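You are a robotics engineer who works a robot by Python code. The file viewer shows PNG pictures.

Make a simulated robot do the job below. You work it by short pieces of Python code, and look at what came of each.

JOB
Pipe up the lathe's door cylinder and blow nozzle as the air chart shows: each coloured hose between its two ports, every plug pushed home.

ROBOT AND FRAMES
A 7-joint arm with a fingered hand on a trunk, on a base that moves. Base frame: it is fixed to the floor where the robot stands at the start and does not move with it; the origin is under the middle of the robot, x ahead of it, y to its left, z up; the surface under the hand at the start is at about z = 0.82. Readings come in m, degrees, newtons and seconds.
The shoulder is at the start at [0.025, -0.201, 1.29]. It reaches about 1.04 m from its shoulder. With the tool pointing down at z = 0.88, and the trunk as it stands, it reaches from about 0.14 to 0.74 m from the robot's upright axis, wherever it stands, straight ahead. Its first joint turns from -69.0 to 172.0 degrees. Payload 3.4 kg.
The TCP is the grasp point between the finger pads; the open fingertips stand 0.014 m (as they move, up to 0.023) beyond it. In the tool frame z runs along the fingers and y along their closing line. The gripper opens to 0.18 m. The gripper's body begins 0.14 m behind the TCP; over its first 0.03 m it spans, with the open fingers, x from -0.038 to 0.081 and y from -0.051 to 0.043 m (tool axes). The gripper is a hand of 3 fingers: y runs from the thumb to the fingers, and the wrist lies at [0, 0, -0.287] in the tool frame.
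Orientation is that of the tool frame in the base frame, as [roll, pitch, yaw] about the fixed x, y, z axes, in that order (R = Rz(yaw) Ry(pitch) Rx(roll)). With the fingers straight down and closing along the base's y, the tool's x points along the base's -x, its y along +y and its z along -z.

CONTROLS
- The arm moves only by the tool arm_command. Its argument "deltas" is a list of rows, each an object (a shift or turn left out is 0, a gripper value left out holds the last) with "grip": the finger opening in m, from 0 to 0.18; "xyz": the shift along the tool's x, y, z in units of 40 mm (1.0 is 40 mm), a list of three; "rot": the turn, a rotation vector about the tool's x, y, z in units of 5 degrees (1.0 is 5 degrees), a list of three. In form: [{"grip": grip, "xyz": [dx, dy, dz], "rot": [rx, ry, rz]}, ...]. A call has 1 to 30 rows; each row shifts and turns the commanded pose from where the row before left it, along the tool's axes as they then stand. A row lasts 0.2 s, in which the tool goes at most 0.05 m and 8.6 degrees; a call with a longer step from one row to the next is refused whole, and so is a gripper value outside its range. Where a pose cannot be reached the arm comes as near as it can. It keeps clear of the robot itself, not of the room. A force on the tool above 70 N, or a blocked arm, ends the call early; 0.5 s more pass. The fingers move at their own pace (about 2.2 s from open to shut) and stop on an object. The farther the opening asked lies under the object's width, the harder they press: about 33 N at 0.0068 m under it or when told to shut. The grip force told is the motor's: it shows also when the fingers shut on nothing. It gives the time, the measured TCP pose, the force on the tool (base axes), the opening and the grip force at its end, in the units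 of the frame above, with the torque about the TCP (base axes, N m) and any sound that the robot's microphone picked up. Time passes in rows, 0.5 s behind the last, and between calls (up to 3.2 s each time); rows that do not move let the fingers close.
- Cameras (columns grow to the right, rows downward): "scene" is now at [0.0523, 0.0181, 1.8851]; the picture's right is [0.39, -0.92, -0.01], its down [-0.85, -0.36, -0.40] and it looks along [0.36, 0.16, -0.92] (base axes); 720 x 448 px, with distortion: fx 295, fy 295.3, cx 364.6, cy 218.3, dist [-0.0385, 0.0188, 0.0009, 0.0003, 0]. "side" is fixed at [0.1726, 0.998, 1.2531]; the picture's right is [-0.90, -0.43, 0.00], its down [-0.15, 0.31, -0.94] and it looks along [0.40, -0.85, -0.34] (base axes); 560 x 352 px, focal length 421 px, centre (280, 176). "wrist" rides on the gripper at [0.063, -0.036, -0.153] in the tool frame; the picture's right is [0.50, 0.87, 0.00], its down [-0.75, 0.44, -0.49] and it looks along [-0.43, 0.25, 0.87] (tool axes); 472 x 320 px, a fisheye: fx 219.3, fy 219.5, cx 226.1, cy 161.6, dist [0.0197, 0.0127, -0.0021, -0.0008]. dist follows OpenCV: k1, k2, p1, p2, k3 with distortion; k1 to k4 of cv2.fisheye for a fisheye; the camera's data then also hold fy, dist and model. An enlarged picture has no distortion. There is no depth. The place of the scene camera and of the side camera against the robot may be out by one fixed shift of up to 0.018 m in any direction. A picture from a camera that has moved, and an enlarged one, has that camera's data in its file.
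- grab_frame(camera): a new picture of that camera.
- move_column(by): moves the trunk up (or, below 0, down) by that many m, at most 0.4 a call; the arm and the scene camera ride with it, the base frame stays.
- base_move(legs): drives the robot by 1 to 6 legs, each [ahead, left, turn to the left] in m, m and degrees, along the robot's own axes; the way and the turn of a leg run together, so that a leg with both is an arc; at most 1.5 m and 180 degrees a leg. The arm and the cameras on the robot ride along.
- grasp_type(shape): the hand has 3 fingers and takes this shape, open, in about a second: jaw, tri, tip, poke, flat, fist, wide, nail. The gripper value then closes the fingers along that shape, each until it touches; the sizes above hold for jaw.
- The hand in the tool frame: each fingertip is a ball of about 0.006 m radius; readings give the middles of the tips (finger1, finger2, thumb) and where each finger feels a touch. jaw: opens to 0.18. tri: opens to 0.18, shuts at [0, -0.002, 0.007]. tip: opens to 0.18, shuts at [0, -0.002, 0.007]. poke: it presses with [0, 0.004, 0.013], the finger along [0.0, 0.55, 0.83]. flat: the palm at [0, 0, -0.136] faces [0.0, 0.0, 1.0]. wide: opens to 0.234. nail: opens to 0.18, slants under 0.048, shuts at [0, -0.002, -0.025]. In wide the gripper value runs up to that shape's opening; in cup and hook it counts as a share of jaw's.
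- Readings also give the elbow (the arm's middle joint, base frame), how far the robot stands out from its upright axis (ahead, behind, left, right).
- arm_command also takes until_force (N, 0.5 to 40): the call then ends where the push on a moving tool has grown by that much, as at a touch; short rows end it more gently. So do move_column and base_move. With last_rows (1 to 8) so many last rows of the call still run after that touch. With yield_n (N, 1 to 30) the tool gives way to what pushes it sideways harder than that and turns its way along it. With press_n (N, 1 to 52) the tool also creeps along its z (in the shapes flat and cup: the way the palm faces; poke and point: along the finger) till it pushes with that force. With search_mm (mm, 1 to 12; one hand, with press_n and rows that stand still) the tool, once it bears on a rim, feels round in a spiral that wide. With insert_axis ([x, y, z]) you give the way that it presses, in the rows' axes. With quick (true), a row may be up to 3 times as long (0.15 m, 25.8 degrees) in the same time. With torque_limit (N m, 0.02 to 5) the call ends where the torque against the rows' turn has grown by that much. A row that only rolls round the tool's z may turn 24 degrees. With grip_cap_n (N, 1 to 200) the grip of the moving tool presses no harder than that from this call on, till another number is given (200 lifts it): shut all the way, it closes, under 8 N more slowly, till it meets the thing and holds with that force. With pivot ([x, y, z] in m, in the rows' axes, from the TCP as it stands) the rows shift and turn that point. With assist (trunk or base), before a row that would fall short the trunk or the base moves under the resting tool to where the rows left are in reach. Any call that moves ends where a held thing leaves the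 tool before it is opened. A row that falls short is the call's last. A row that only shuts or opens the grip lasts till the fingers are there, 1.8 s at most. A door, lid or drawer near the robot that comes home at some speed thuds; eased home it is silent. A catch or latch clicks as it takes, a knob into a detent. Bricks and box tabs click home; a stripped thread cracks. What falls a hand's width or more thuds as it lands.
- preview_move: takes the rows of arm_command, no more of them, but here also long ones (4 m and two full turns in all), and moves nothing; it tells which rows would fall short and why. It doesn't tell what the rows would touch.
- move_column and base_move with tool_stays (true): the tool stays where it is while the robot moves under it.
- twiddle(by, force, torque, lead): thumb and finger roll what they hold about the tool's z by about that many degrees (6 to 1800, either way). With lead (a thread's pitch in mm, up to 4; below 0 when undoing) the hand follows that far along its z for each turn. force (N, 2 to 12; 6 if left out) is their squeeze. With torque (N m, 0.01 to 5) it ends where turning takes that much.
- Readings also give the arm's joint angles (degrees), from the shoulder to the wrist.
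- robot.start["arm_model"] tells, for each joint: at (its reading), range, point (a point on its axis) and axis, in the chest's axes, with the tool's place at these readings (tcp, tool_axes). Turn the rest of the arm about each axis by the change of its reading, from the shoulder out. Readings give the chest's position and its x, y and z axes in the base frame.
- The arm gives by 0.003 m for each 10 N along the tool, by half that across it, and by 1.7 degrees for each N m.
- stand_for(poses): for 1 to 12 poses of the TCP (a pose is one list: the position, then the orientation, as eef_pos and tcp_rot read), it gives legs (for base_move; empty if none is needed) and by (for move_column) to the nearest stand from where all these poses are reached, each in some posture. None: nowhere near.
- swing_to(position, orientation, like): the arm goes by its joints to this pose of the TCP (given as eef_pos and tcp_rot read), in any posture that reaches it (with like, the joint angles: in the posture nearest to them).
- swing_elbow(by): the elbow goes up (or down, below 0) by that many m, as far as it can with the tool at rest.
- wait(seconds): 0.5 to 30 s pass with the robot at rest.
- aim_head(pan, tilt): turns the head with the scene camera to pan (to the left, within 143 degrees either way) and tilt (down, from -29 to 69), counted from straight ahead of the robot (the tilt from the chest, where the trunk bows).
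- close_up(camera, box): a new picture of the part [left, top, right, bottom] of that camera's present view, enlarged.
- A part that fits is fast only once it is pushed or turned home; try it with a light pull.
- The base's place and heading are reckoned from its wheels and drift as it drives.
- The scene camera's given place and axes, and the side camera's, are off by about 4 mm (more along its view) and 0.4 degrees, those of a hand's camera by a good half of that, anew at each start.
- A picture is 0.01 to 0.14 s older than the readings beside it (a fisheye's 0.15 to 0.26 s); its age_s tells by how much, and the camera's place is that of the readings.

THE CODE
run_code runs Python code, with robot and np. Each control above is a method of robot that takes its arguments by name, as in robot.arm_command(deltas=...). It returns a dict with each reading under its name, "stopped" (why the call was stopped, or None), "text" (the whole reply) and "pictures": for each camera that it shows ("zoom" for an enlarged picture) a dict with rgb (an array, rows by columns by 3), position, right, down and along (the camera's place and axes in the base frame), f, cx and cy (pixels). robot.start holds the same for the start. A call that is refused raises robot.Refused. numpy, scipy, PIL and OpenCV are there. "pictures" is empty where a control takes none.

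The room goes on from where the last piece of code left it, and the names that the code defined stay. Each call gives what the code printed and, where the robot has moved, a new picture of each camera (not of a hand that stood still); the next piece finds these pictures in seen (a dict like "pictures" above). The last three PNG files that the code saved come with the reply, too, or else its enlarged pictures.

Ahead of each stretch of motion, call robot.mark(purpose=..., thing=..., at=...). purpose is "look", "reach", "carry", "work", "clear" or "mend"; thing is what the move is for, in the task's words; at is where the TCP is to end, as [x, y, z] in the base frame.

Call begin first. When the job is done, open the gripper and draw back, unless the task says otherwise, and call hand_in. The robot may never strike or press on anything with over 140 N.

Request:
begin()

```text
The code runs in /workdir/runs/start0.
clock: 0.0
eef_pos: [0.6768, -0.2619, 1.1194]
tcp_rot: [179.9, 0.0, 180.0]
ft_force: [0.7, 0.2, -0.5]
torque: [0.0, -0.01, 0.0]
width: 0.1799
finger_force: 0.1
shape: jaw
fingertips: [[0.0832, 0.0487, 0.0066], [-0.0828, 0.0482, 0.007], [0.0004, -0.0964, 0.007]]
joint angles: [83.5, 33.0, -58.0, 77.6, 76.5, -115.5, -50.3]
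elbow: [0.3609, -0.386, 1.2616]
trunk travel left (down, up): [-0.396, 0.146]
robot x, y, heading: [0.0048, -0.0015, -0.2]
stands out: [0.77, 0.256, 0.237, 0.479]
chest position: [0.0093, -0.0053, 1.29]
chest axes: [[0.9998, 0.0001, -0.0197], [0.0, 1.0, 0.0041], [0.0197, -0.0041, 0.9998]]
head pan, tilt: [22.9, 66.5]
at 0 s; pictures: scene, wrist, side
```

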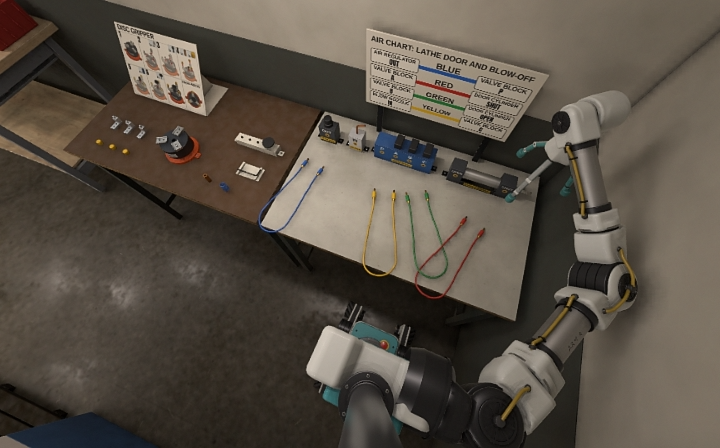

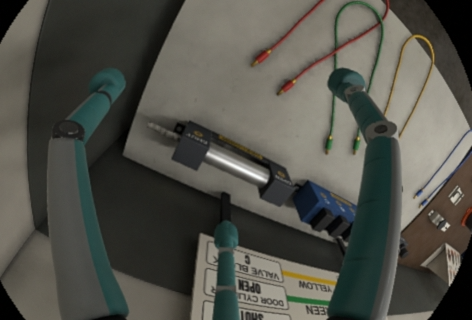

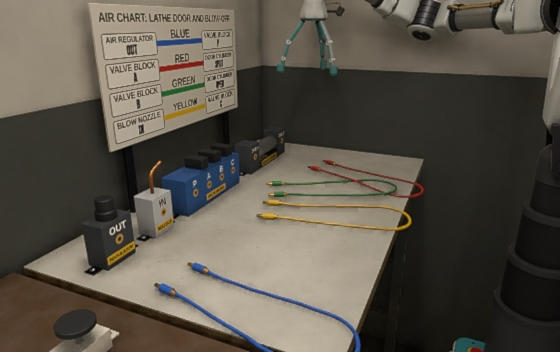

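```python
print(robot.start.keys())
print(robot.start['arm_model'])
for k,v in robot.start['pictures'].items():
    print(k,{a:b for a,b in v.items() if a!='rgb'})
from PIL import Image
r=robot.close_up(camera='scene',box=[355,20,555,150]); Image.fromarray(r['pictures']['zoom']['rgb']).save('a.png'); print(r['text']); print({a:b for a,b in r['pictures']['zoom'].items() if a!='rgb'}, r['pictures']['zoom']['rgb'].shape)
r=robot.close_up(camera='scene',box=[300,100,530,220]); Image.fromarray(r['pictures']['zoom']['rgb']).save('b.png')
r=robot.close_up(camera='side',box=[60,120,310,280]); Image.fromarray(r['pictures']['zoom']['rgb']).save('c.png')
```

```text
dict_keys(['stopped', 'text', 'clock', 'eef_pos', 'tcp_rot', 'ft_force', 'torque', 'width', 'finger_force', 'shape', 'fingertips', 'joint angles', 'elbow', 'trunk travel left (down, up)', 'robot x, y, heading', 'stands out', 'chest position', 'chest axes', 'head pan, tilt', 'pictures', 'arm_model'])
{'at': [83.45, 33.01, -58.01, 77.63, 76.53, -115.53, -50.27], 'range': [[-66.0, 170.0], [-23.0, 147.0], [-147.0, 147.0], [2.0, 144.0], [-164.0, 164.0], [-115.0, 115.0], [-172.0, 172.0]], 'point': [[0.0153, -0.1207, 0.001], [0.0153, -0.1957, 0.0014], [0.1115, -0.2586, -0.0091], [0.3526, -0.3826, -0.0182], [0.453, -0.3387, 0.0259], [0.6606, -0.2497, 0.1341], [0.6619, -0.2501, 0.0791]], 'axis': [[-0.0001, -1.0, 0.0041], [-0.1105, -0.0041, -0.9939], [0.8334, -0.5453, -0.0904], [-0.1932, -0.4406, 0.8767], [0.6843, 0.5798, 0.4422], [0.6388, -0.7691, 0.0199], [0.0224, -0.0073, -0.9997]], 'slides': [False, False, False, False, False, False, False], 'tcp': [0.6671, -0.2518, -0.1531], 'tool_axes': [[-0.9997, 0.0001, -0.0224], [0.0003, 1.0, -0.0073], [0.0224, -0.0073, -0.9997]]}
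scene {'position': array([0.0523, 0.0181, 1.8851]), 'right': array([ 0.3895, -0.921 , -0.0052]), 'down': array([-0.8459, -0.3555, -0.3975]), 'along': array([ 0.3642,  0.1592, -0.9176]), 'f': 295.0, 'cx': 364.6, 'cy': 218.3, 'fy': 295.3, 'dist': array([-0.0385,  0.0188,  0.0009,  0.0003,  0.    ]), 'model': 'radial', 'age_s': 0.019}
wrist {'position': array([ 0.615 , -0.2966,  1.2717]), 'right': array([-0.5012,  0.8653,  0.0011]), 'down': array([0.7542, 0.4362, 0.4909]), 'along': array([ 0.4243,  0.2469, -0.8712]), 'f': 219.3, 'cx': 226.1, 'cy': 161.6, 'fy': 219.5, 'dist': array([ 0.0197,  0.0127, -0.0021, -0.0008]), 'model': 'fisheye', 'age_s': 0.166}
side {'position': array([0.1726, 0.998 , 1.2531]), 'right': array([-0.9024, -0.4309,  0.    ]), 'down': array([-0.1486,  0.3112, -0.9387]), 'along': array([ 0.4045, -0.8471, -0.3448]), 'f': 421.1, 'cx': 280.0, 'cy': 176.0, 'age_s': 0.068}
3.36 times; it has an f, cx and cy of its own
{'position': array([0.0523, 0.0181, 1.8851]), 'right': array([ 0.3895, -0.921 , -0.0052]), 'down': array([-0.8459, -0.3555, -0.3975]), 'along': array([ 0.3642,  0.1592, -0.9176]), 'f': 990.1, 'cx': 50.3, 'cy': 679.6, 'age_s': 0.019} (450, 720, 3)
at 0 s; pictures: a.png, b.png, c.png
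```

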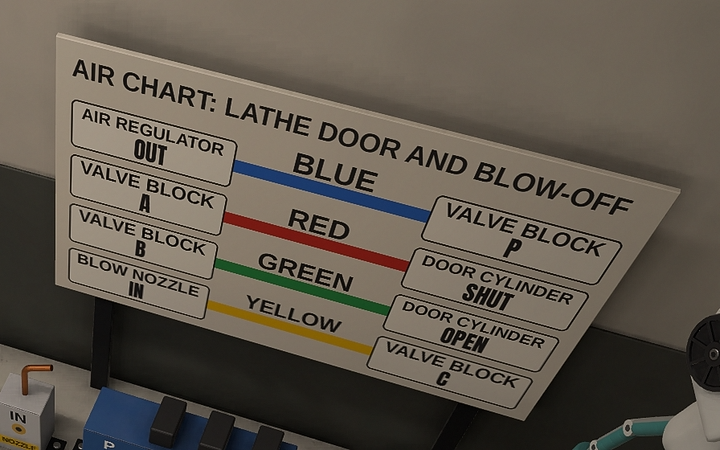

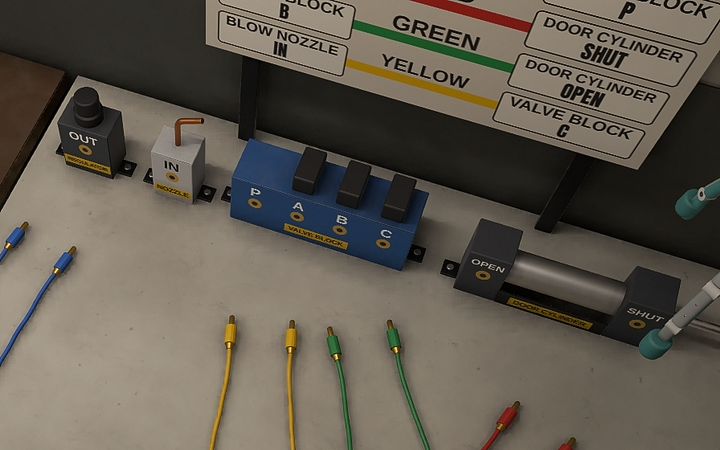

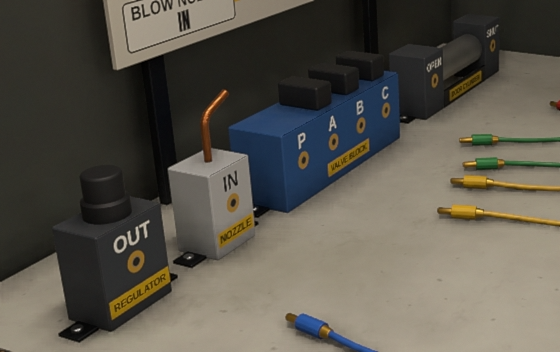

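```python
import cv2
from scipy.spatial.transform import Rotation as Rot
Z={}
def zoom(cam,box,name):
    r=robot.close_up(camera=cam,box=box); p=r['pictures']['zoom']; Z[name]=p
    Image.fromarray(p['rgb']).save(name+'.png'); return p
def ray(p,u,v):
    fy=p.get('fy',p['f'])
    if p.get('model')=='fisheye':
        K=np.array([[p['f'],0,p['cx']],[0,fy,p['cy']],[0,0,1.]])
        x,y=cv2.fisheye.undistortPoints(np.array([[[u,v]]],float),K,np.array(p['dist'],float))[0,0]
    elif p.get('model')=='radial':
        K=np.array([[p['f'],0,p['cx']],[0,fy,p['cy']],[0,0,1.]])
        x,y=cv2.undistortPoints(np.array([[[u,v]]],float),K,np.array(p['dist'],float))[0,0]
    else:
        x=(u-p['cx'])/p['f']; y=(v-p['cy'])/fy
    d=x*np.array(p['right'])+y*np.array(p['down'])+np.array(p['along'])
    return np.array(p['position']),d/np.linalg.norm(d)
def onz(p,u,v,z):
    o,d=ray(p,u,v); return o+d*(z-o[2])/d[2]
def tri(*rays):
    A=np.zeros((3,3));b=np.zeros(3)
    for o,d in rays:
        M=np.eye(3)-np.outer(d,d);A+=M;b+=M@o
    x=np.linalg.solve(A,b)
    return x,[float(np.linalg.norm(np.cross(x-o,d))) for o,d in rays]
def proj(p,X):
    X=np.array(X,float)-p['position']
    c=np.array([X@p['right'],X@p['down'],X@p['along']])
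    fy=p.get('fy',p['f'])
    K=np.array([[p['f'],0,p['cx']],[0,fy,p['cy']],[0,0,1.]])
    if p.get('model')=='fisheye':
        return cv2.fisheye.projectPoints(c.reshape(1,1,3),np.zeros(3),np.zeros(3),K,np.array(p['dist'],float))[0].ravel()
    if p.get('model')=='radial':
        return cv2.projectPoints(c.reshape(1,1,3),np.zeros(3),np.zeros(3),K,np.array(p['dist'],float))[0].ravel()
    return np.array([p['f']*c[0]/c[2]+p['cx'],fy*c[1]/c[2]+p['cy']])
np.set_printoptions(precision=4,suppress=True)
zoom('scene',[290,105,410,180],'s1')
zoom('scene',[400,140,520,215],'s2')
zoom('scene',[350,180,510,305],'s3')
```

```text
at 0 s; pictures: s1.png, s2.png, s3.png
```

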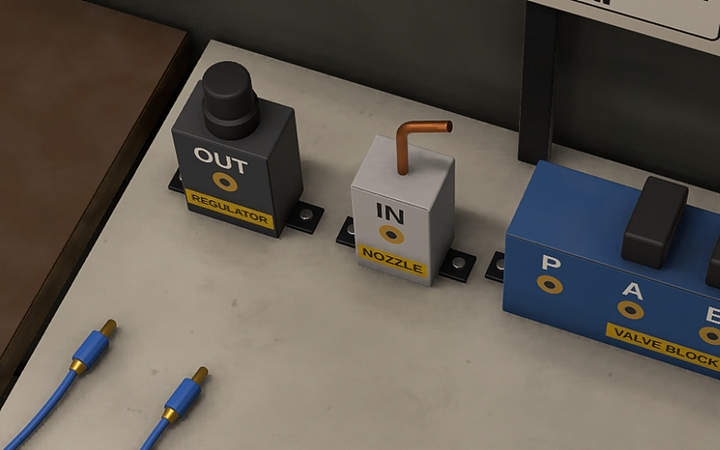

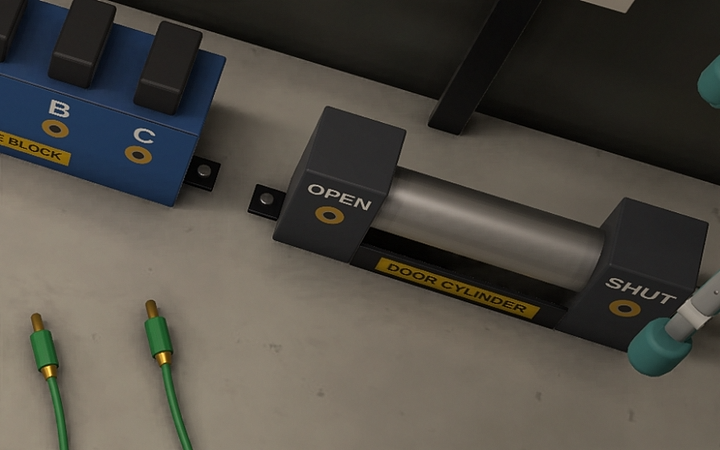

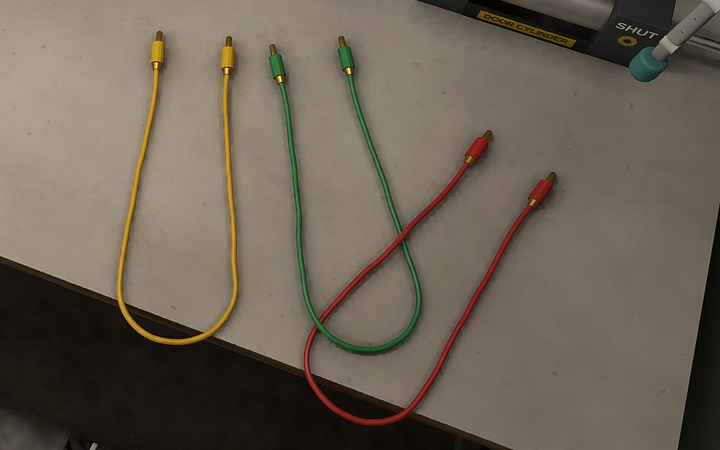

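```python
zoom('side',[80,185,220,300],'d1')
zoom('side',[180,125,300,200],'d2')
zoom('side',[245,150,365,225],'d3')
```

```text
at 0 s; pictures: d1.png, d2.png, d3.png
```

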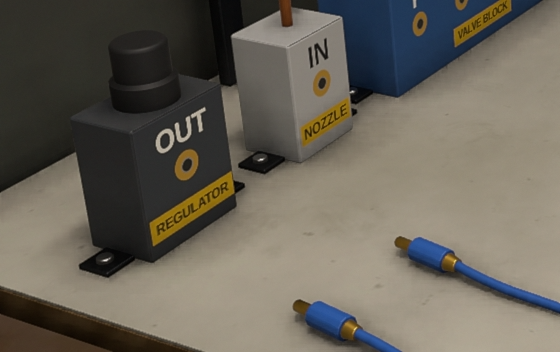

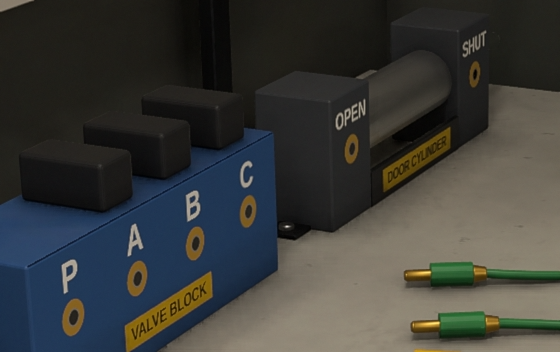

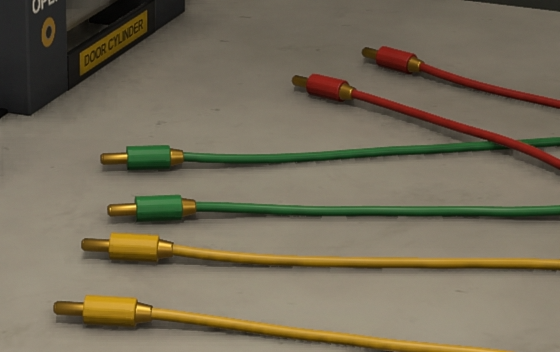

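```python
obs={
'OUT':(('s1',225,182),('d1',186.5,164)),
'IN':(('s1',391,234.5),('d1',321.5,83)),
'P':(('s1',549.5,284.5),('d2',73,316.5)),
'A':(('s1',630.5,310),('d2',137,277.5)),
'B':(('s2',55,129),('d2',195,243)),
'C':(('s2',137.5,154.5),('d2',248,211.5)),
'OPEN':(('s2',329,215),('d2',351,148.5)),
'SHUT':(('s2',624.5,308.5),('d2',474.5,74.5)),
'b1body':(('s1',91.5,349),('d1',327,317)),
'b2body':(('s1',183,396),('d1',428,252)),
'y1body':(('s3',158,52),('d3',109,310)),
'y2body':(('s3',228.5,57),('d3',133,247)),
'g1body':(('s3',277,66),('d3',158,208)),
'g2body':(('s3',346,58),('d3',149,157)),
'r1body':(('s3',479,148),('d3',327,87)),
'r2body':(('s3',541,190),('d3',396,59)),
'b1tip':(('s1',113,322),('d1',295,305)),
'b2tip':(('s1',205,368),('d1',396,241)),
'y1tip':(('s3',159.5,31),('d3',54,308)),
'y2tip':(('s3',229,36),('d3',82,244)),
'g1tip':(('s3',272,44),('d3',108,210)),
'g2tip':(('s3',341,36),('d3',101,158)),
'r1tip':(('s3',490,131),('d3',293,80)),
'r2tip':(('s3',554,173),('d3',363,52)),
}
T={}
for k,o in obs.items():
    T[k],e=tri(*[ray(Z[n],u,v) for n,u,v in o]); print(k,T[k],np.round(e,4))
zoom('wrist',[150,110,330,230],'w1')
zoom('wrist',[235,35,415,165],'w2')
zoom('scene',[245,150,365,240],'s4')
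```

```text
OUT [0.7501 0.4932 0.8697] [0.0014 0.0014]
IN [0.7538 0.3641 0.8694] [0.0016 0.0016]
P [0.7574 0.2445 0.8694] [0.0015 0.0015]
A [0.7592 0.1846 0.8695] [0.0015 0.0015]
B [0.761  0.1248 0.8691] [0.0015 0.0015]
C [0.7628 0.0655 0.8691] [0.0019 0.0019]
OPEN [ 0.7669 -0.0689  0.869 ] [0.0017 0.0017]
SHUT [ 0.7726 -0.268   0.8687] [0.002 0.002]
b1body [0.6084 0.5368 0.8284] [0.0004 0.0004]
b2body [0.5978 0.4583 0.8283] [0.0009 0.0009]
y1body [0.5826 0.2069 0.8272] [0.0023 0.0023]
y2body [0.6073 0.1309 0.8269] [0.0027 0.0027]
g1body [0.6181 0.0765 0.827 ] [0.0023 0.0023]
g2body [0.6573 0.008  0.8275] [0.0026 0.0026]
r1body [ 0.6079 -0.1596  0.827 ] [0.0029 0.0029]
r2body [ 0.5856 -0.2334  0.8277] [0.0031 0.0031]
b1tip [0.635  0.5335 0.8268] [0.0012 0.0012]
b2tip [0.625  0.4546 0.8269] [0.0015 0.0015]
y1tip [0.6089 0.2157 0.8266] [0.0021 0.0021]
y2tip [0.6331 0.1399 0.8271] [0.0023 0.0023]
g1tip [0.6423 0.0912 0.827 ] [0.0024 0.0024]
g2tip [0.6822 0.0221 0.8275] [0.0024 0.0024]
r1tip [ 0.6337 -0.1655  0.8259] [0.0021 0.0021]
r2tip [ 0.6119 -0.2418  0.8262] [0.0022 0.0022]
at 0 s; pictures: w1.png, w2.png, s4.png
```

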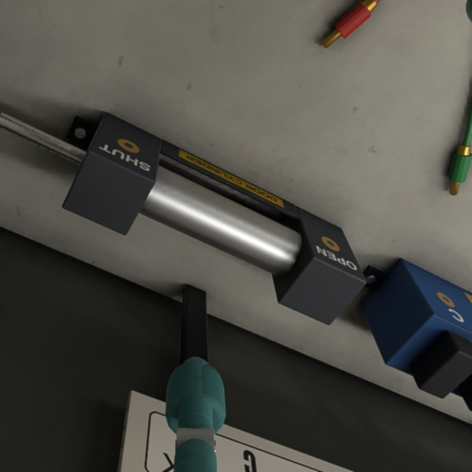

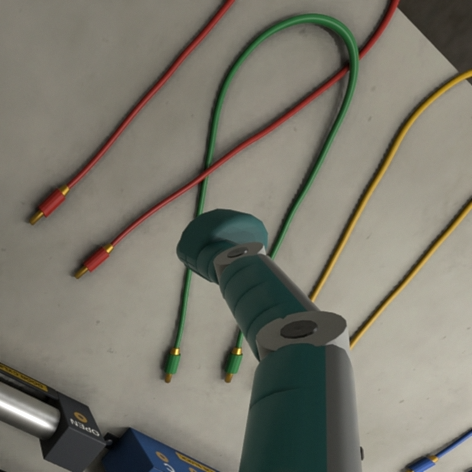

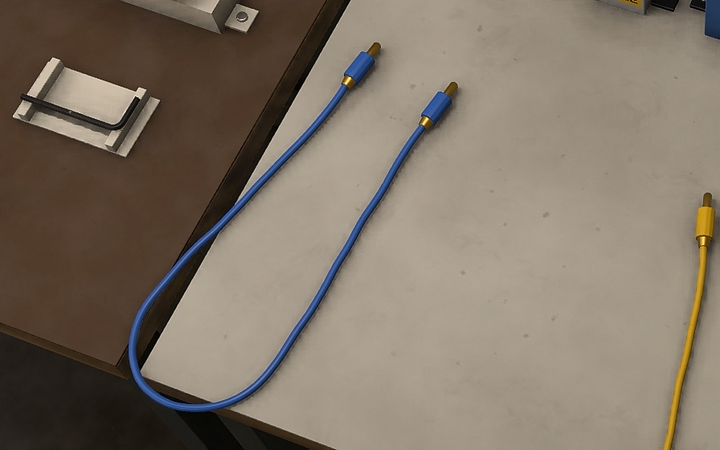

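```python
wobs={'SHUT':('w1',128,146),'OPEN':('w1',330,243),'C':('w1',445,299),'r2body':('w2',50,203),'r1body':('w2',95,260),'g2body':('w2',172,365),'g1body':('w2',233,365)}
for k,(n,u,v) in wobs.items():
    print(k,T[k],proj(Z[n],T[k]),(u,v),onz(Z[n],u,v,T[k][2])-T[k])
print({a:b for a,b in Z['w1'].items() if a!='rgb'})
zoom('scene',[360,182,420,220],'s5')
zoom('side',[250,200,290,225],'d4')
zoom('side',[150,255,230,305],'d5')
```

```text
SHUT [ 0.7726 -0.268   0.8687] [127.7676 130.3542] (128, 146) [0.0121 0.0062 0.    ]
OPEN [ 0.7669 -0.0689  0.869 ] [329.1914 230.4642] (330, 243) [0.0104 0.0088 0.    ]
C [0.7628 0.0655 0.8691] [444.2976 287.2304] (445, 299) [0.0104 0.0106 0.    ]
r2body [ 0.5856 -0.2334  0.8277] [ 50.393  192.9653] (50, 203) [0.0079 0.005  0.    ]
r1body [ 0.6079 -0.1596  0.827 ] [ 92.6232 249.7636] (95, 260) [0.0074 0.0092 0.    ]
g2body [0.6573 0.008  0.8275] [171.6187 353.9258] (172, 365) [0.0114 0.0117 0.    ]
g1body [0.6181 0.0765 0.827 ] [232.1759 354.0673] (233, 365) [0.0104 0.0132 0.    ]
{'position': array([ 0.615 , -0.2966,  1.2717]), 'right': array([-0.5012,  0.8653,  0.0011]), 'down': array([0.7542, 0.4362, 0.4909]), 'along': array([ 0.4243,  0.2469, -0.8712]), 'f': 524.5, 'cx': 195.2, 'cy': 212.4, 'age_s': 0.166}
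at 0 s; pictures: s5.png, d4.png, d5.png
```

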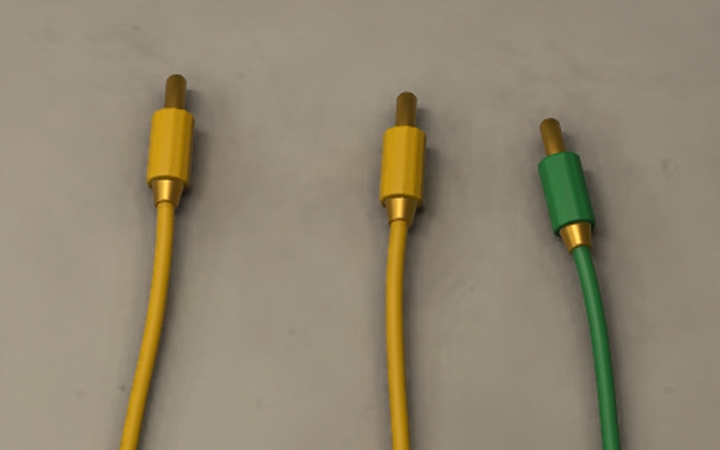

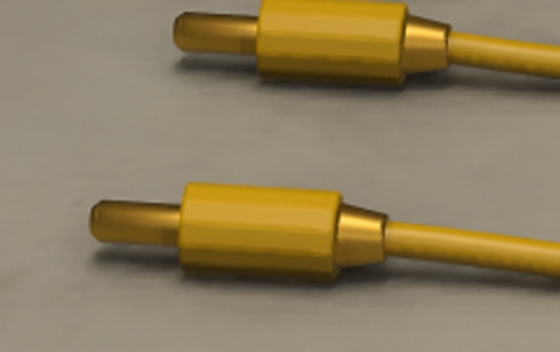

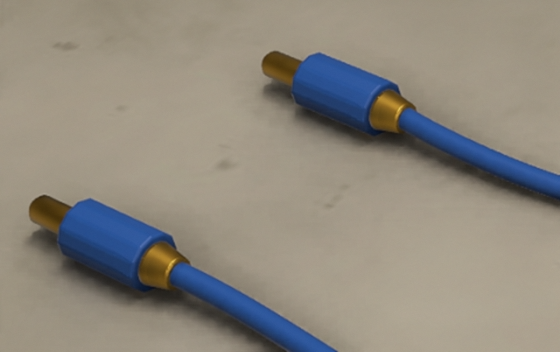

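```python
zoom('side',[240,0,400,100],'h1')
zoom('scene',[480,80,660,220],'h2')
zoom('wrist',[0,0,472,320],'h3')
```

```text
at 0 s; pictures: h1.png, h2.png, h3.png
```

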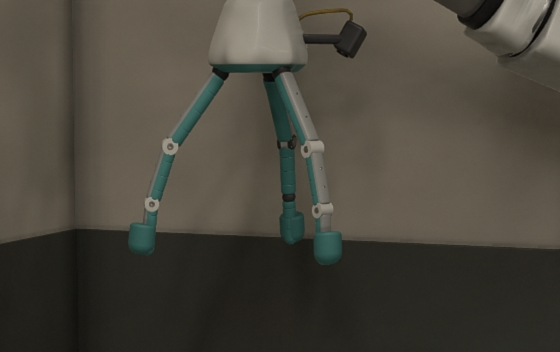

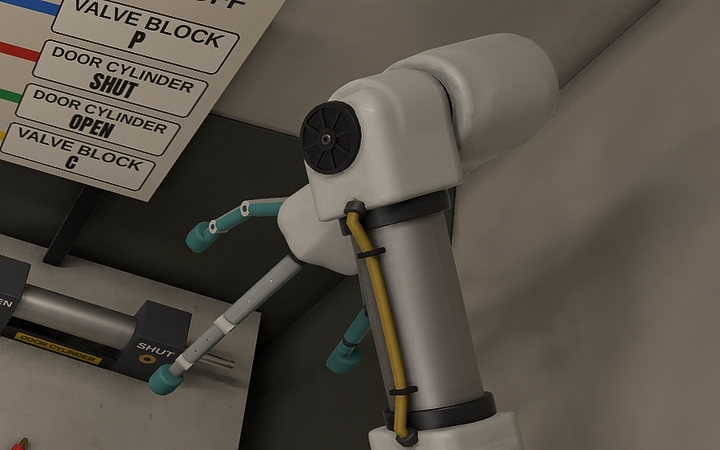

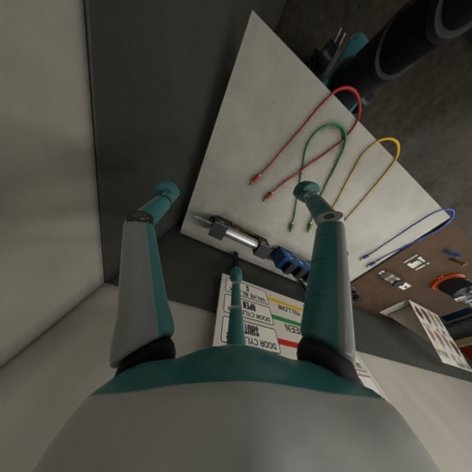

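```python
zoom('side',[270,45,350,85],'h1')
zoom('wrist',[315,50,395,130],'h2')
zoom('wrist',[65,50,145,130],'h3')
```

```text
at 0 s; pictures: h1.png, h2.png, h3.png
```

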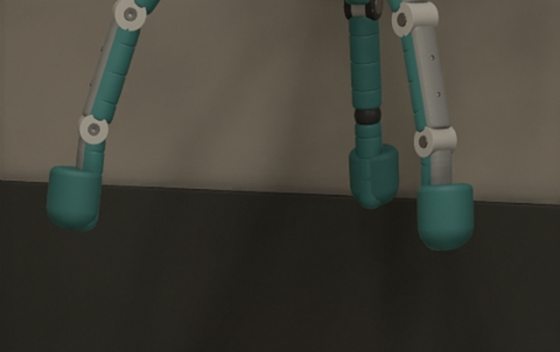

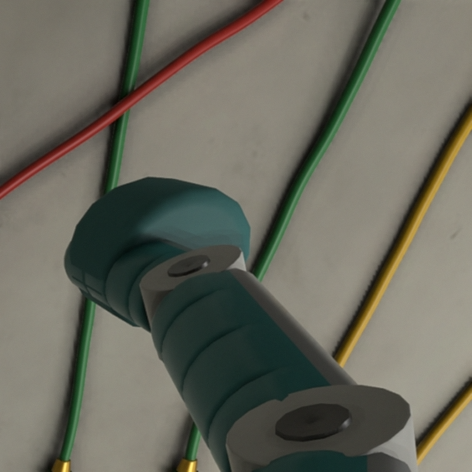

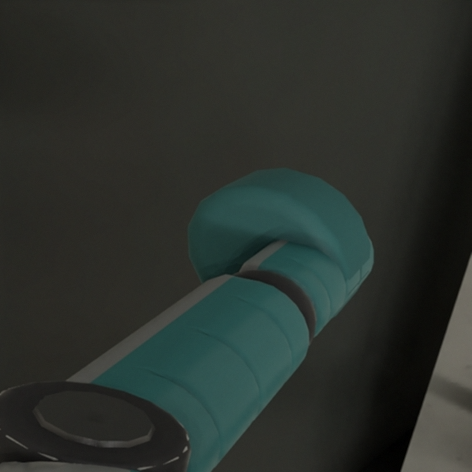

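```python
zoom('scene',[495,135,585,205],'h4')
zoom('wrist',[195,200,265,270],'h5')
```

```text
at 0 s; pictures: h4.png, h5.png
```

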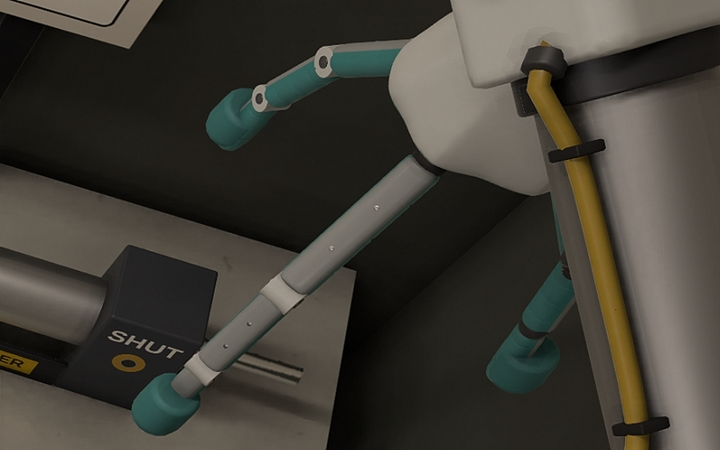

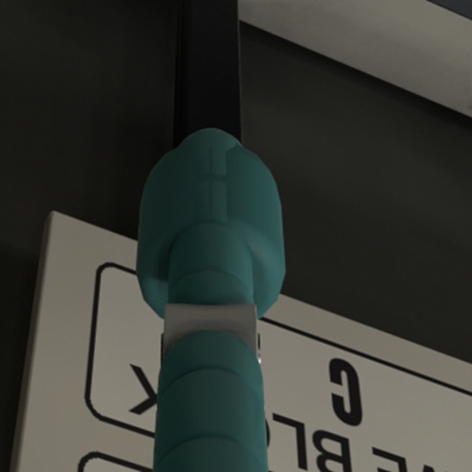

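```python
am=robot.start['arm_model']
AT=np.array(am['at']);PT=np.array(am['point']);AX=np.array(am['axis']);RG=np.array(am['range'])
TCP0=np.array(am['tcp']);RT0=np.array(am['tool_axes']).T
CH0=np.array(robot.start['chest position']);CA0=np.array(robot.start['chest axes']).T
def fk(q,ch=CH0,ca=CA0,full=False):
    R=np.eye(3);t=np.zeros(3);pts=[]
    for i in range(7):
        pts.append(ch+ca@(R@PT[i]+t))
        Ri=Rot.from_rotvec(AX[i]/np.linalg.norm(AX[i])*np.radians(q[i]-AT[i])).as_matrix()
        t=t+R@(PT[i]-Ri@PT[i]);R=R@Ri
    p=ch+ca@(R@TCP0+t);Rr=ca@R@RT0
    return (p,Rr,np.array(pts)) if full else (p,Rr)
print(fk(AT))
from scipy.optimize import least_squares
def ik(p,R,q0,ch=CH0,ca=CA0,w=0.0005):
    def f(q):
        pp,RR=fk(q,ch,ca)
        return np.r_[(pp-p)*10,Rot.from_matrix(RR@R.T).as_rotvec()*2,w*np.radians(q-q0)*10]
    s=least_squares(f,np.clip(q0,RG[:,0]+2.1,RG[:,1]-2.1),bounds=(RG[:,0]+2,RG[:,1]-2))
    pp,RR=fk(s.x,ch,ca)
    return s.x,np.linalg.norm(pp-p),np.degrees(Rot.from_matrix(RR@R.T).magnitude())
def Rg(psi,th,al=0):
    t=np.radians(th)
    R=np.array([[0,-1,0],[-np.cos(t),0,-np.sin(t)],[np.sin(t),0,-np.cos(t)]]).T
    return Rot.from_euler('z',psi,degrees=True).as_matrix()@R@Rot.from_euler('z',al,degrees=True).as_matrix()
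def rpy(R): return Rot.from_matrix(R).as_euler('xyz',degrees=True)
def Rof(e): return Rot.from_euler('xyz',e,degrees=True).as_matrix()
SH=np.array([0.010,0.008,0.002])
ports={k:T[k]+SH for k in ['OUT','IN','P','A','B','C','OPEN','SHUT']}
pp=np.array(list(ports.values()));c=np.polyfit(pp[:,1],pp[:,0],1);PSI=np.degrees(np.arctan(-c[0]));print('port heading',PSI)
plugs={}
for k in ['b1','b2','y1','y2','g1','g2','r1','r2']:
    d=T[k+'tip']-T[k+'body'];plugs[k]=(T[k+'body']+SH,np.degrees(np.arctan2(d[1],d[0])));print(k,plugs[k],np.linalg.norm(d))
for al in (0,-120):
    poses=[list(plugs[k][0]+[-0.005,0,0.01])+list(rpy(Rg(plugs[k][1],60,al))) for k in ['b1','y1','g2','g1','r1','r2']]+[list(ports[k]+[-0.02,0,0.01])+list(rpy(Rg(PSI,60,al))) for k in ['OUT','IN','A','OPEN','SHUT']]
    r=robot.stand_for(poses=[[float(x) for x in p] for p in poses]);print(al,r['text'] if r else None)
```

```text
(array([ 0.6733, -0.2564,  1.1228]), array([[-0.9999,  0.0002,  0.0027],
       [ 0.0001,  1.    , -0.0032],
       [-0.0027, -0.0032, -1.    ]]))
port heading 1.7037147303517892
b1 (array([0.6184, 0.5448, 0.8304]), np.float64(-7.010320027232509)) 0.026853716752921915
b2 (array([0.6078, 0.4663, 0.8303]), np.float64(-7.8852774160932615)) 0.027539436288780524
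y1 (array([0.5926, 0.2149, 0.8292]), np.float64(18.479172553662128)) 0.02775225795644134
y2 (array([0.6173, 0.1389, 0.8289]), np.float64(19.31278499431025)) 0.027363405679228816
g1 (array([0.6281, 0.0845, 0.829 ]), np.float64(31.150796031124354)) 0.02830039000895718
g2 (array([0.6673, 0.016 , 0.8295]), np.float64(29.43685636359825)) 0.02867431835406454
r1 (array([ 0.6179, -0.1516,  0.829 ]), np.float64(-12.747344512954086)) 0.026514311829961938
r2 (array([ 0.5956, -0.2254,  0.8297]), np.float64(-17.75705379266047)) 0.027709146172042544
0 legs: [[0.075, 0.3, 0.0]]
by: -0.1
-120 legs: [[0.075, 0.3, 0.0]]
by: -0.1
at 0 s; pictures: scene, wrist, side
```

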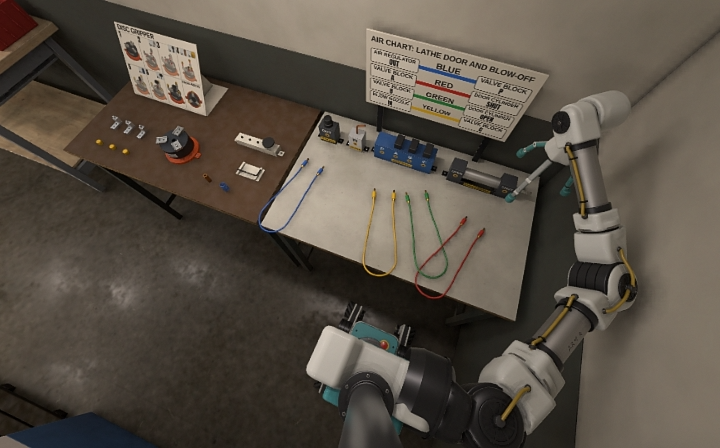

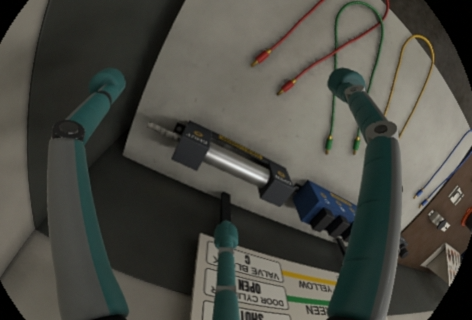

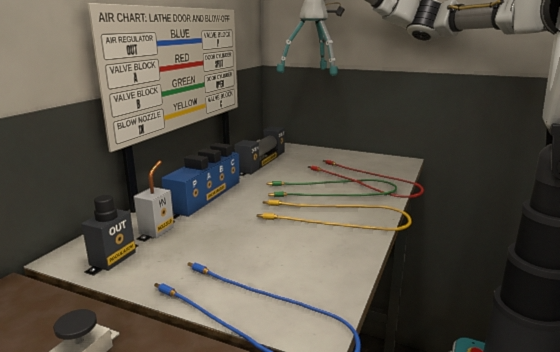

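```python
seq=[('g2','OPEN'),('g1','B'),('y2','C'),('y1','IN'),('b2','P'),('b1','OUT'),('r1','A'),('r2','SHUT')]
def test(base,al,th=60,verbose=True):
    ch=CH0+np.array(base);q=AT.copy();q[6]+= -90 if al==0 else 150
    q[5]=-70
    for a,b in seq:
        for nm,p,psi in ((a,plugs[a][0]+[-0.005,0,0.01],plugs[a][1]),(b,ports[b]+[-0.02,0,0.01],PSI)):
            q,e,ea=ik(p,Rg(psi,th,al),q,ch)
            pts=fk(q,ch,CA0,True)[2]
            print(nm,np.round(q),round(e,4),round(ea,1),'elbow',np.round(pts[3],2),'wrist',np.round(pts[5],2))
for base in ([0,0,0],[0.04,0.3,-0.1]):
    for al in (0,-120):
        print(base,al);test(base,al)
print(onz(robot.start['pictures']['scene'],515,319,0.82),onz(robot.start['pictures']['scene'],275,232,0.82),onz(robot.start['pictures']['scene'],545,167,0.82))
```

```text
[0, 0, 0] 0
g2 [  25.   28.  -58.   99.   -2.  -38. -136.] 0.0 0.0 elbow [ 0.18 -0.35  0.97] wrist [ 0.45 -0.11  0.98]
OPEN [  29.   16.  -50.   88.  -16.  -56. -122.] 0.0 0.0 elbow [ 0.22 -0.28  0.97] wrist [ 0.51 -0.07  1.02]
g1 [  24.   23.  -63.  101.  -10.  -43. -131.] 0.0 0.0 elbow [ 0.18 -0.33  0.96] wrist [ 0.41 -0.04  0.98]
B [  38.   -4.  -61.   68.  -25.  -61. -110.] 0.0 0.0 elbow [ 0.26 -0.14  0.99] wrist [0.5  0.13 1.02]
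y2 [  26.   12.  -69.   94.  -24.  -57. -115.] 0.0 0.0 elbow [ 0.19 -0.25  0.95] wrist [0.38 0.06 0.98]
C [  37.    4.  -62.   76.  -21.  -61. -111.] 0.0 0.0 elbow [ 0.26 -0.2   0.99] wrist [0.5  0.07 1.02]
y1 [  26.    3.  -74.   87.  -29.  -61. -111.] 0.0 0.0 elbow [ 0.2  -0.19  0.95] wrist [0.35 0.14 0.98]
IN [  63.  -21. -107.   44.    6.  -52.  -77.] 0.0353 10.7 elbow [ 0.33 -0.03  1.12] wrist [0.49 0.28 1.03]
b2 [  51.  -21. -103.   57.   -7.  -63.  -72.] 0.0688 23.9 elbow [ 0.29 -0.03  1.06] wrist [0.36 0.32 1.  ]
P [ 60. -15. -99.  49.   1. -63. -82.] 0.0 0.0 elbow [ 0.33 -0.07  1.1 ] wrist [0.5  0.25 1.03]
b1 [  52.  -21. -103.   55.   -8.  -51.  -71.] 0.1093 32.6 elbow [ 0.29 -0.03  1.07] wrist [0.37 0.31 1.  ]
OUT [  63.  -21. -106.   46.    2.  -40.  -76.] 0.1015 24.3 elbow [ 0.33 -0.03  1.12] wrist [0.48 0.29 1.04]
r1 [  55.   40. -107.  109.  -13.  -83.  -66.] 0.0 0.0 elbow [ 0.27 -0.43  1.1 ] wrist [ 0.37 -0.1   0.98]
A [  64.   -5. -104.   64.    4.  -66.  -78.] 0.0 0.0 elbow [ 0.36 -0.14  1.11] wrist [0.5  0.19 1.03]
r2 [  54.   48. -107.  113.  -15.  -83.  -63.] 0.0 0.0 elbow [ 0.24 -0.47  1.11] wrist [ 0.35 -0.15  0.98]
SHUT [  67.   51. -105.   91.  -11.  -39.  -73.] 0.0 0.0 elbow [ 0.26 -0.48  1.17] wrist [ 0.51 -0.27  1.02]
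[0, 0, 0] -120
g2 [ 25.  28. -58.  99.  -2. -38. 104.] 0.0 0.0 elbow [ 0.18 -0.35  0.97] wrist [ 0.45 -0.11  0.98]
OPEN [ 29.  16. -50.  88. -16. -56. 118.] 0.0 0.0 elbow [ 0.22 -0.28  0.97] wrist [ 0.51 -0.07  1.02]
g1 [ 24.  23. -63. 101. -10. -43. 109.] 0.0 0.0 elbow [ 0.18 -0.33  0.96] wrist [ 0.41 -0.04  0.98]
B [ 38.  -4. -61.  68. -25. -61. 130.] 0.0 0.0 elbow [ 0.26 -0.14  0.99] wrist [0.5  0.13 1.02]
y2 [ 26.  12. -69.  94. -24. -57. 125.] 0.0 0.0 elbow [ 0.19 -0.25  0.95] wrist [0.38 0.06 0.98]
C [ 37.   4. -62.  76. -21. -61. 129.] 0.0 0.0 elbow [ 0.26 -0.2   0.99] wrist [0.5  0.07 1.02]
y1 [ 26.   3. -74.  87. -29. -61. 129.] 0.0 0.0 elbow [ 0.2  -0.19  0.95] wrist [0.35 0.14 0.98]
IN [  63.  -21. -107.   44.    6.  -52.  163.] 0.0353 10.7 elbow [ 0.33 -0.03  1.12] wrist [0.49 0.28 1.03]
b2 [  51.  -21. -103.   57.   -7.  -63.  168.] 0.0688 23.9 elbow [ 0.29 -0.03  1.06] wrist [0.36 0.32 1.  ]
P [ 60. -15. -99.  49.   1. -63. 158.] 0.0 0.0 elbow [ 0.33 -0.07  1.1 ] wrist [0.5  0.25 1.03]
b1 [  52.  -21. -103.   55.   -8.  -51.  169.] 0.1093 32.6 elbow [ 0.29 -0.03  1.07] wrist [0.37 0.31 1.  ]
OUT [  63.  -21. -106.   46.    2.  -40.  164.] 0.1015 24.3 elbow [ 0.33 -0.03  1.12] wrist [0.48 0.29 1.04]
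r1 [  50.   40. -100.  109.  -15.  -82.  170.] 0.0 0.0 elbow [ 0.26 -0.43  1.08] wrist [ 0.37 -0.1   0.98]
A [ 61.  -5. -99.  63.   0. -66. 158.] 0.0 0.0 elbow [ 0.35 -0.14  1.09] wrist [0.5  0.19 1.03]
r2 [ 43.  48. -94. 112. -18. -82. 170.] 0.0 0.0 elbow [ 0.21 -0.47  1.08] wrist [ 0.35 -0.15  0.98]
SHUT [ 58.  51. -93.  91.  -9. -39. 158.] 0.0 0.0 elbow [ 0.25 -0.48  1.14] wrist [ 0.51 -0.27  1.02]
[0.04, 0.3, -0.1] 0
g2 [  16.   72.  -44.  116.   30.  -17. -145.] 0.0 0.0 elbow [ 0.12 -0.26  1.06] wrist [ 0.45 -0.11  0.98]
OPEN [  24.   57.  -37.  109.   15.  -44. -127.] 0.0 0.0 elbow [ 0.18 -0.21  0.99] wrist [ 0.51 -0.07  1.02]
g1 [  12.   69.  -44.  123.   15.  -23. -134.] 0.0 0.0 elbow [ 0.12 -0.25  1.04] wrist [ 0.41 -0.04  0.98]
B [  31.   36.  -49.  112.   -1.  -66. -122.] 0.0 0.0 elbow [ 0.25 -0.11  0.92] wrist [0.5  0.13 1.02]
y2 [  12.   56.  -48.  129.   -4.  -46. -121.] 0.0 0.0 elbow [ 0.13 -0.21  0.97] wrist [0.38 0.06 0.98]
C [  30.   44.  -47.  113.    3.  -60. -122.] 0.0 0.0 elbow [ 0.23 -0.15  0.95] wrist [0.5  0.07 1.02]
y1 [  15.   46.  -56.  132.  -12.  -59. -121.] 0.0 0.0 elbow [ 0.15 -0.16  0.91] wrist [0.35 0.14 0.98]
IN [  38.    6.  -61.   96.  -16.  -78. -118.] 0.0 0.0 elbow [0.31 0.08 0.89] wrist [0.5  0.36 1.02]
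b2 [  29.   -8.  -74.   92.  -35.  -96. -105.] 0.0 0.0 elbow [0.25 0.18 0.86] wrist [0.36 0.5  0.98]
P [  35.   22.  -56.  107.   -9.  -74. -120.] 0.0 0.0 elbow [ 0.29 -0.02  0.9 ] wrist [0.5  0.25 1.02]
b1 [ 34. -17. -77.  77. -31. -94. -99.] 0.0 0.0 elbow [0.27 0.24 0.89] wrist [0.37 0.58 0.98]
OUT [  44.   -9.  -68.   78.  -19.  -79. -110.] 0.0 0.0 elbow [0.33 0.19 0.92] wrist [0.49 0.49 1.03]
r1 [ -14.   43.   -1.  123.    2.  -52. -133.] 0.0 0.0 elbow [ 0.02 -0.16  0.91] wrist [ 0.37 -0.1   0.98]
A [  22.   12.  -33.  109.  -11.  -70. -144.] 0.0 0.0 elbow [0.23 0.03 0.85] wrist [0.5  0.19 1.03]
r2 [ -13.   30.   14.  122.   10.  -54. -154.] 0.0 0.0 elbow [ 0.01 -0.1   0.86] wrist [ 0.35 -0.15  0.98]
SHUT [  16.   58.  -12.   92.   50.  -36. -170.] 0.0 0.0 elbow [ 0.15 -0.22  0.99] wrist [ 0.51 -0.27  1.02]
[0.04, 0.3, -0.1] -120
g2 [ 16.  72. -44. 116.  30. -17.  95.] 0.0 0.0 elbow [ 0.12 -0.26  1.06] wrist [ 0.45 -0.11  0.98]
OPEN [ 24.  57. -37. 109.  15. -44. 113.] 0.0 0.0 elbow [ 0.18 -0.21  0.99] wrist [ 0.51 -0.07  1.02]
g1 [ 12.  69. -44. 123.  15. -23. 106.] 0.0 0.0 elbow [ 0.12 -0.25  1.04] wrist [ 0.41 -0.04  0.98]
B [ 31.  36. -49. 112.  -1. -66. 118.] 0.0 0.0 elbow [ 0.25 -0.11  0.92] wrist [0.5  0.13 1.02]
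y2 [ 12.  56. -48. 129.  -4. -46. 119.] 0.0 0.0 elbow [ 0.13 -0.21  0.97] wrist [0.38 0.06 0.98]
C [ 30.  44. -47. 113.   3. -60. 118.] 0.0 0.0 elbow [ 0.23 -0.15  0.95] wrist [0.5  0.07 1.02]
y1 [ 15.  46. -56. 132. -12. -59. 119.] 0.0 0.0 elbow [ 0.15 -0.16  0.91] wrist [0.35 0.14 0.98]
IN [ 38.   6. -61.  96. -16. -78. 122.] 0.0 0.0 elbow [0.31 0.08 0.89] wrist [0.5  0.36 1.02]
b2 [ 29.  -8. -74.  92. -35. -96. 135.] 0.0 0.0 elbow [0.25 0.18 0.86] wrist [0.36 0.5  0.98]
P [ 35.  22. -56. 107.  -9. -74. 120.] 0.0 0.0 elbow [ 0.29 -0.02  0.9 ] wrist [0.5  0.25 1.02]
b1 [ 34. -17. -77.  77. -31. -94. 141.] 0.0 0.0 elbow [0.27 0.24 0.89] wrist [0.37 0.58 0.98]
OUT [ 44.  -9. -68.  78. -19. -79. 130.] 0.0 0.0 elbow [0.33 0.19 0.92] wrist [0.49 0.49 1.03]
r1 [-14.  43.  -1. 123.   2. -52. 107.] 0.0 0.0 elbow [ 0.02 -0.16  0.91] wrist [ 0.37 -0.1   0.98]
A [ 22.  12. -33. 109. -11. -70.  96.] 0.0 0.0 elbow [0.23 0.03 0.85] wrist [0.5  0.19 1.03]
r2 [-13.  30.  14. 121.  10. -54.  86.] 0.0 0.0 elbow [ 0.01 -0.1   0.86] wrist [ 0.35 -0.15  0.98]
SHUT [ 17.  43.   4.  91.  47. -50.  55.] 0.0 0.0 elbow [ 0.17 -0.16  0.93] wrist [ 0.51 -0.27  1.02]
[ 0.3279 -0.4231  0.82  ] [0.2873 0.5007 0.82  ] [ 0.997  -0.4181  0.82  ]
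at 0 s; pictures: none, as the robot has not moved
```

```python
S0=robot.start['pictures']['scene'];D0=robot.start['pictures']['side']
for nm,uv in dict(leg1=(308,269),leg2=(448,322),wheelL=(353,303),wheelR=(408,326),leg3=(181,217),wallfloor=(577,420)).items(): print(nm,onz(S0,*uv,0.0))
print('chart',tri(ray(S0,366,101),ray(D0,108,152)),tri(ray(S0,369,28),ray(D0,60,4)),tri(ray(S0,506,141),ray(D0,238,107)))
for base in ([0,0.36,0],):
    for al in (-120,):
        print(base,al);test(base,al,65)
zoom('scene',[240,220,480,400],'f1')
```

```text
leg1 [0.3275 0.5447 0.    ]
leg2 [ 0.3658 -0.3882  0.    ]
wheelL [0.2453 0.1886 0.    ]
wheelR [ 0.2505 -0.1717  0.    ]
leg3 [0.3058 1.5503 0.    ]
wallfloor [ 0.15   -1.1826  0.    ]
chart (array([0.8857, 0.3695, 0.9874]), [4.828205781028228e-05, 4.8282057810201555e-05]) (array([0.9299, 0.3819, 1.274 ]), [0.013325872945427647, 0.013325872945427369]) (array([ 0.9002, -0.1943,  0.9893]), [0.004534421799083679, 0.0045344217990837665])
[0, 0.36, 0] -120
g2 [ 44.  69. -78.  97.  95.   5.  35.] 0.0 0.0 elbow [ 0.14 -0.19  1.17] wrist [ 0.44 -0.11  0.96]
OPEN [  91.   56. -129.   87.  162.   28.    6.] 0.0 0.0 elbow [ 0.26 -0.14  1.27] wrist [ 0.5  -0.07  1.  ]
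g1 [  81.   66. -125.  107.  121.   22.   19.] 0.0 0.0 elbow [ 0.2  -0.18  1.24] wrist [ 0.4  -0.05  0.96]
B [  86.   42. -126.   97.  162.   49.    7.] 0.0065 7.6 elbow [ 0.32 -0.08  1.25] wrist [0.48 0.1  0.97]
y2 [  87.   55. -133.  115.  150.   45.    3.] 0.0 0.0 elbow [ 0.26 -0.14  1.25] wrist [0.37 0.05 0.96]
C [  98.   38. -145.   95.  162.   47.   22.] 0.004 4.7 elbow [ 0.34 -0.07  1.3 ] wrist [0.49 0.04 0.99]
y1 [  93.   37. -145.  119.  157.   64.   11.] 0.0 0.0 elbow [ 0.34 -0.06  1.27] wrist [0.34 0.13 0.96]
IN [ 23.   4. -27.  92. 162.  52. -86.] 0.0 0.0 elbow [0.2  0.15 0.94] wrist [0.48 0.36 1.  ]
b2 [  9.  -8. -40.  99. 130.  65. -69.] 0.0 0.0 elbow [0.1  0.23 0.92] wrist [0.34 0.5  0.96]
P [ 21.  16. -28.  96. 162.  49. -78.] 0.0056 6.5 elbow [0.18 0.06 0.95] wrist [0.48 0.27 0.98]
b1 [ 17. -14. -47.  86. 128.  69. -61.] 0.0 0.0 elbow [0.14 0.28 0.94] wrist [0.36 0.58 0.96]
OUT [ 31.  -7. -39.  80. 151.  57. -73.] 0.0 0.0 elbow [0.24 0.22 0.97] wrist [0.48 0.49 1.  ]
r1 [ 58.  76. -95. 103. 162.  40.  -7.] 0.0 0.0 elbow [ 0.13 -0.21  1.22] wrist [ 0.36 -0.09  0.96]
A [ 41.  40. -62.  97. 162.  49. -41.] 0.0074 8.6 elbow [ 0.24 -0.07  1.06] wrist [0.47 0.19 0.96]
r2 [ 39.  80. -74.  99. 162.  36.  -7.] 0.0 0.0 elbow [ 0.09 -0.21  1.22] wrist [ 0.34 -0.15  0.96]
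SHUT [ 58.  62. -76.  57. 146.  -9.  -4.] 0.0 0.0 elbow [ 0.2  -0.17  1.19] wrist [ 0.5  -0.27  1.  ]
at 0 s; pictures: f1.png
```

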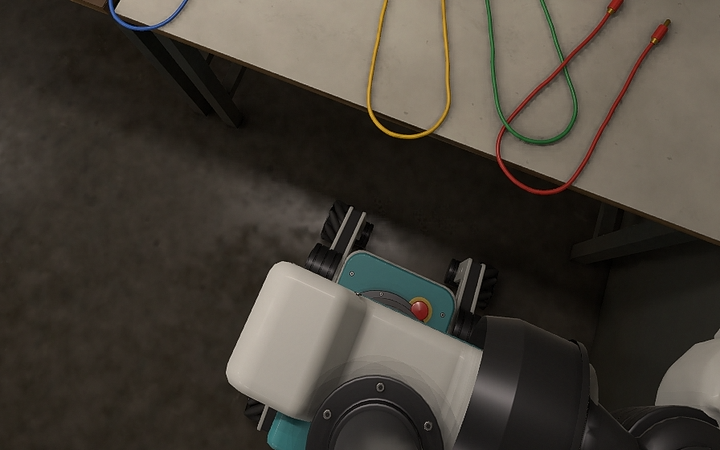

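```python
o1,d1=ray(S0,577,440);o2,d2=ray(S0,584,340);n=np.cross(d1,d2)
o,d=ray(D0,262,66);t=(o1-o)@n/(d@n);print('corner',o+t*d)
def scan(p,R,ch):
    out=[]
    q=np.array([50,30,-90,95,-10,-65,150.])
    for j3 in (-130,-110,-90,-70,-50):
        def f(q):
            pp,RR=fk(q,ch,CA0)
            return np.r_[(pp-p)*10,Rot.from_matrix(RR@R.T).as_rotvec()*2,np.radians(q[2]-j3)*0.5]
        lo=RG[:,0].copy();hi=RG[:,1].copy();lo[6]=-400;hi[6]=400;hi[5]=0
        s=least_squares(f,q,bounds=(lo,hi));
        if s.cost<1e-6:
            out.append((np.round(s.x).astype(int).tolist(),np.round(fk(s.x,ch,CA0,True)[2][3],2).tolist()))
    return out
for by,names in ((0.15,['g2','OPEN','y1','IN','r1','r2','SHUT']),(0.4,['b1','OUT','P'])):
    for nm in names:
        p,psi=(plugs[nm][0]+[-0.005,0,0.01],plugs[nm][1]) if nm in plugs else (ports[nm]+[-0.02,0,0.01],PSI)
        print(by,nm)
        for x in scan(p,Rg(psi,62,-120),CH0+[0,by,0]): print('   ',x)
```

```text
corner [ 0.9408 -0.4526  1.0943]
0.15 g2
    ([79, 49, -130, 91, -56, -26, 206], [0.29, -0.33, 1.21])
    ([64, 53, -110, 92, -51, -20, 190], [0.25, -0.34, 1.17])
    ([48, 54, -90, 94, -38, -17, 167], [0.21, -0.34, 1.12])
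    ([32, 51, -70, 98, -15, -18, 134], [0.17, -0.33, 1.07])
    ([19, 44, -50, 102, 8, -24, 99], [0.13, -0.3, 1.02])
0.15 OPEN
    ([82, 43, -130, 92, -14, -46, 187], [0.32, -0.3, 1.23])
    ([69, 47, -110, 92, -13, -45, 172], [0.28, -0.31, 1.17])
    ([54, 47, -90, 92, -12, -45, 158], [0.25, -0.31, 1.12])
    ([41, 43, -70, 93, -11, -45, 142], [0.22, -0.29, 1.07])
    ([28, 36, -50, 93, -9, -45, 124], [0.19, -0.25, 1.01])
0.15 y1
    ([72, 23, -130, 105, -17, -68, 181], [0.36, -0.18, 1.15])
    ([56, 29, -110, 105, -22, -65, 164], [0.31, -0.21, 1.08])
    ([39, 29, -90, 104, -25, -60, 148], [0.24, -0.21, 1.01])
    ([22, 24, -70, 103, -28, -55, 130], [0.17, -0.18, 0.95])
    ([7, 12, -50, 103, -28, -48, 107], [0.09, -0.1, 0.91])
0.15 IN
    ([78, -13, -130, 63, 21, -63, 182], [0.38, 0.06, 1.19])
    ([65, -9, -110, 59, 6, -66, 167], [0.36, 0.04, 1.12])
    ([54, -10, -90, 56, -10, -65, 153], [0.32, 0.05, 1.06])
    ([43, -14, -70, 52, -27, -60, 141], [0.28, 0.07, 1.03])
    ([34, -22, -50, 50, -44, -54, 131], [0.23, 0.11, 1.01])
0.15 r1
    ([72, 55, -130, 109, -20, -69, 191], [0.24, -0.35, 1.19])
    ([57, 59, -110, 109, -22, -66, 181], [0.21, -0.36, 1.15])
    ([41, 59, -90, 108, -24, -64, 172], [0.17, -0.36, 1.12])
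    ([25, 56, -70, 108, -26, -61, 162], [0.13, -0.35, 1.07])
    ([10, 48, -50, 108, -27, -57, 149], [0.09, -0.32, 1.02])
0.15 r2
    ([72, 63, -130, 110, -22, -67, 193], [0.2, -0.38, 1.21])
    ([55, 66, -110, 109, -23, -65, 184], [0.17, -0.39, 1.17])
    ([39, 66, -90, 109, -25, -63, 177], [0.14, -0.39, 1.14])
    ([23, 63, -70, 109, -26, -60, 169], [0.11, -0.38, 1.11])
    ([8, 57, -50, 109, -27, -57, 158], [0.07, -0.36, 1.07])
0.15 SHUT
    ([83, 58, -130, 76, -45, -21, 212], [0.25, -0.36, 1.24])
    ([70, 61, -110, 77, -37, -18, 194], [0.22, -0.37, 1.2])
    ([55, 61, -90, 79, -26, -18, 174], [0.2, -0.37, 1.17])
    ([41, 59, -70, 81, -12, -19, 150], [0.18, -0.36, 1.13])
    ([29, 54, -50, 84, 2, -23, 125], [0.16, -0.35, 1.08])
0.4 b1
    ([73, -5, -130, 88, 16, -90, 193], [0.38, 0.26, 1.16])
    ([56, 1, -110, 84, -4, -91, 174], [0.34, 0.23, 1.06])
    ([40, 0, -90, 80, -22, -86, 157], [0.27, 0.23, 0.99])
    ([25, -5, -70, 77, -40, -77, 143], [0.19, 0.26, 0.95])
    ([12, -15, -50, 74, -58, -64, 131], [0.11, 0.32, 0.93])
0.4 OUT
    ([81, 4, -130, 82, 11, -66, 186], [0.4, 0.19, 1.21])
    ([67, 9, -110, 80, 1, -68, 169], [0.37, 0.17, 1.13])
    ([53, 9, -90, 78, -10, -67, 153], [0.33, 0.17, 1.06])
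    ([40, 4, -70, 75, -22, -64, 137], [0.28, 0.2, 1.0])
    ([29, -5, -50, 73, -34, -57, 122], [0.22, 0.26, 0.96])
0.4 P
    ([82, 37, -130, 95, -9, -53, 186], [0.34, -0.01, 1.22])
    ([68, 41, -110, 94, -10, -53, 170], [0.31, -0.03, 1.16])
    ([54, 41, -90, 94, -12, -52, 156], [0.27, -0.03, 1.1])
    ([40, 37, -70, 94, -13, -51, 141], [0.24, -0.01, 1.04])
    ([27, 28, -50, 94, -14, -50, 123], [0.2, 0.04, 0.99])
at 0 s; pictures: none, as the robot has not moved
```

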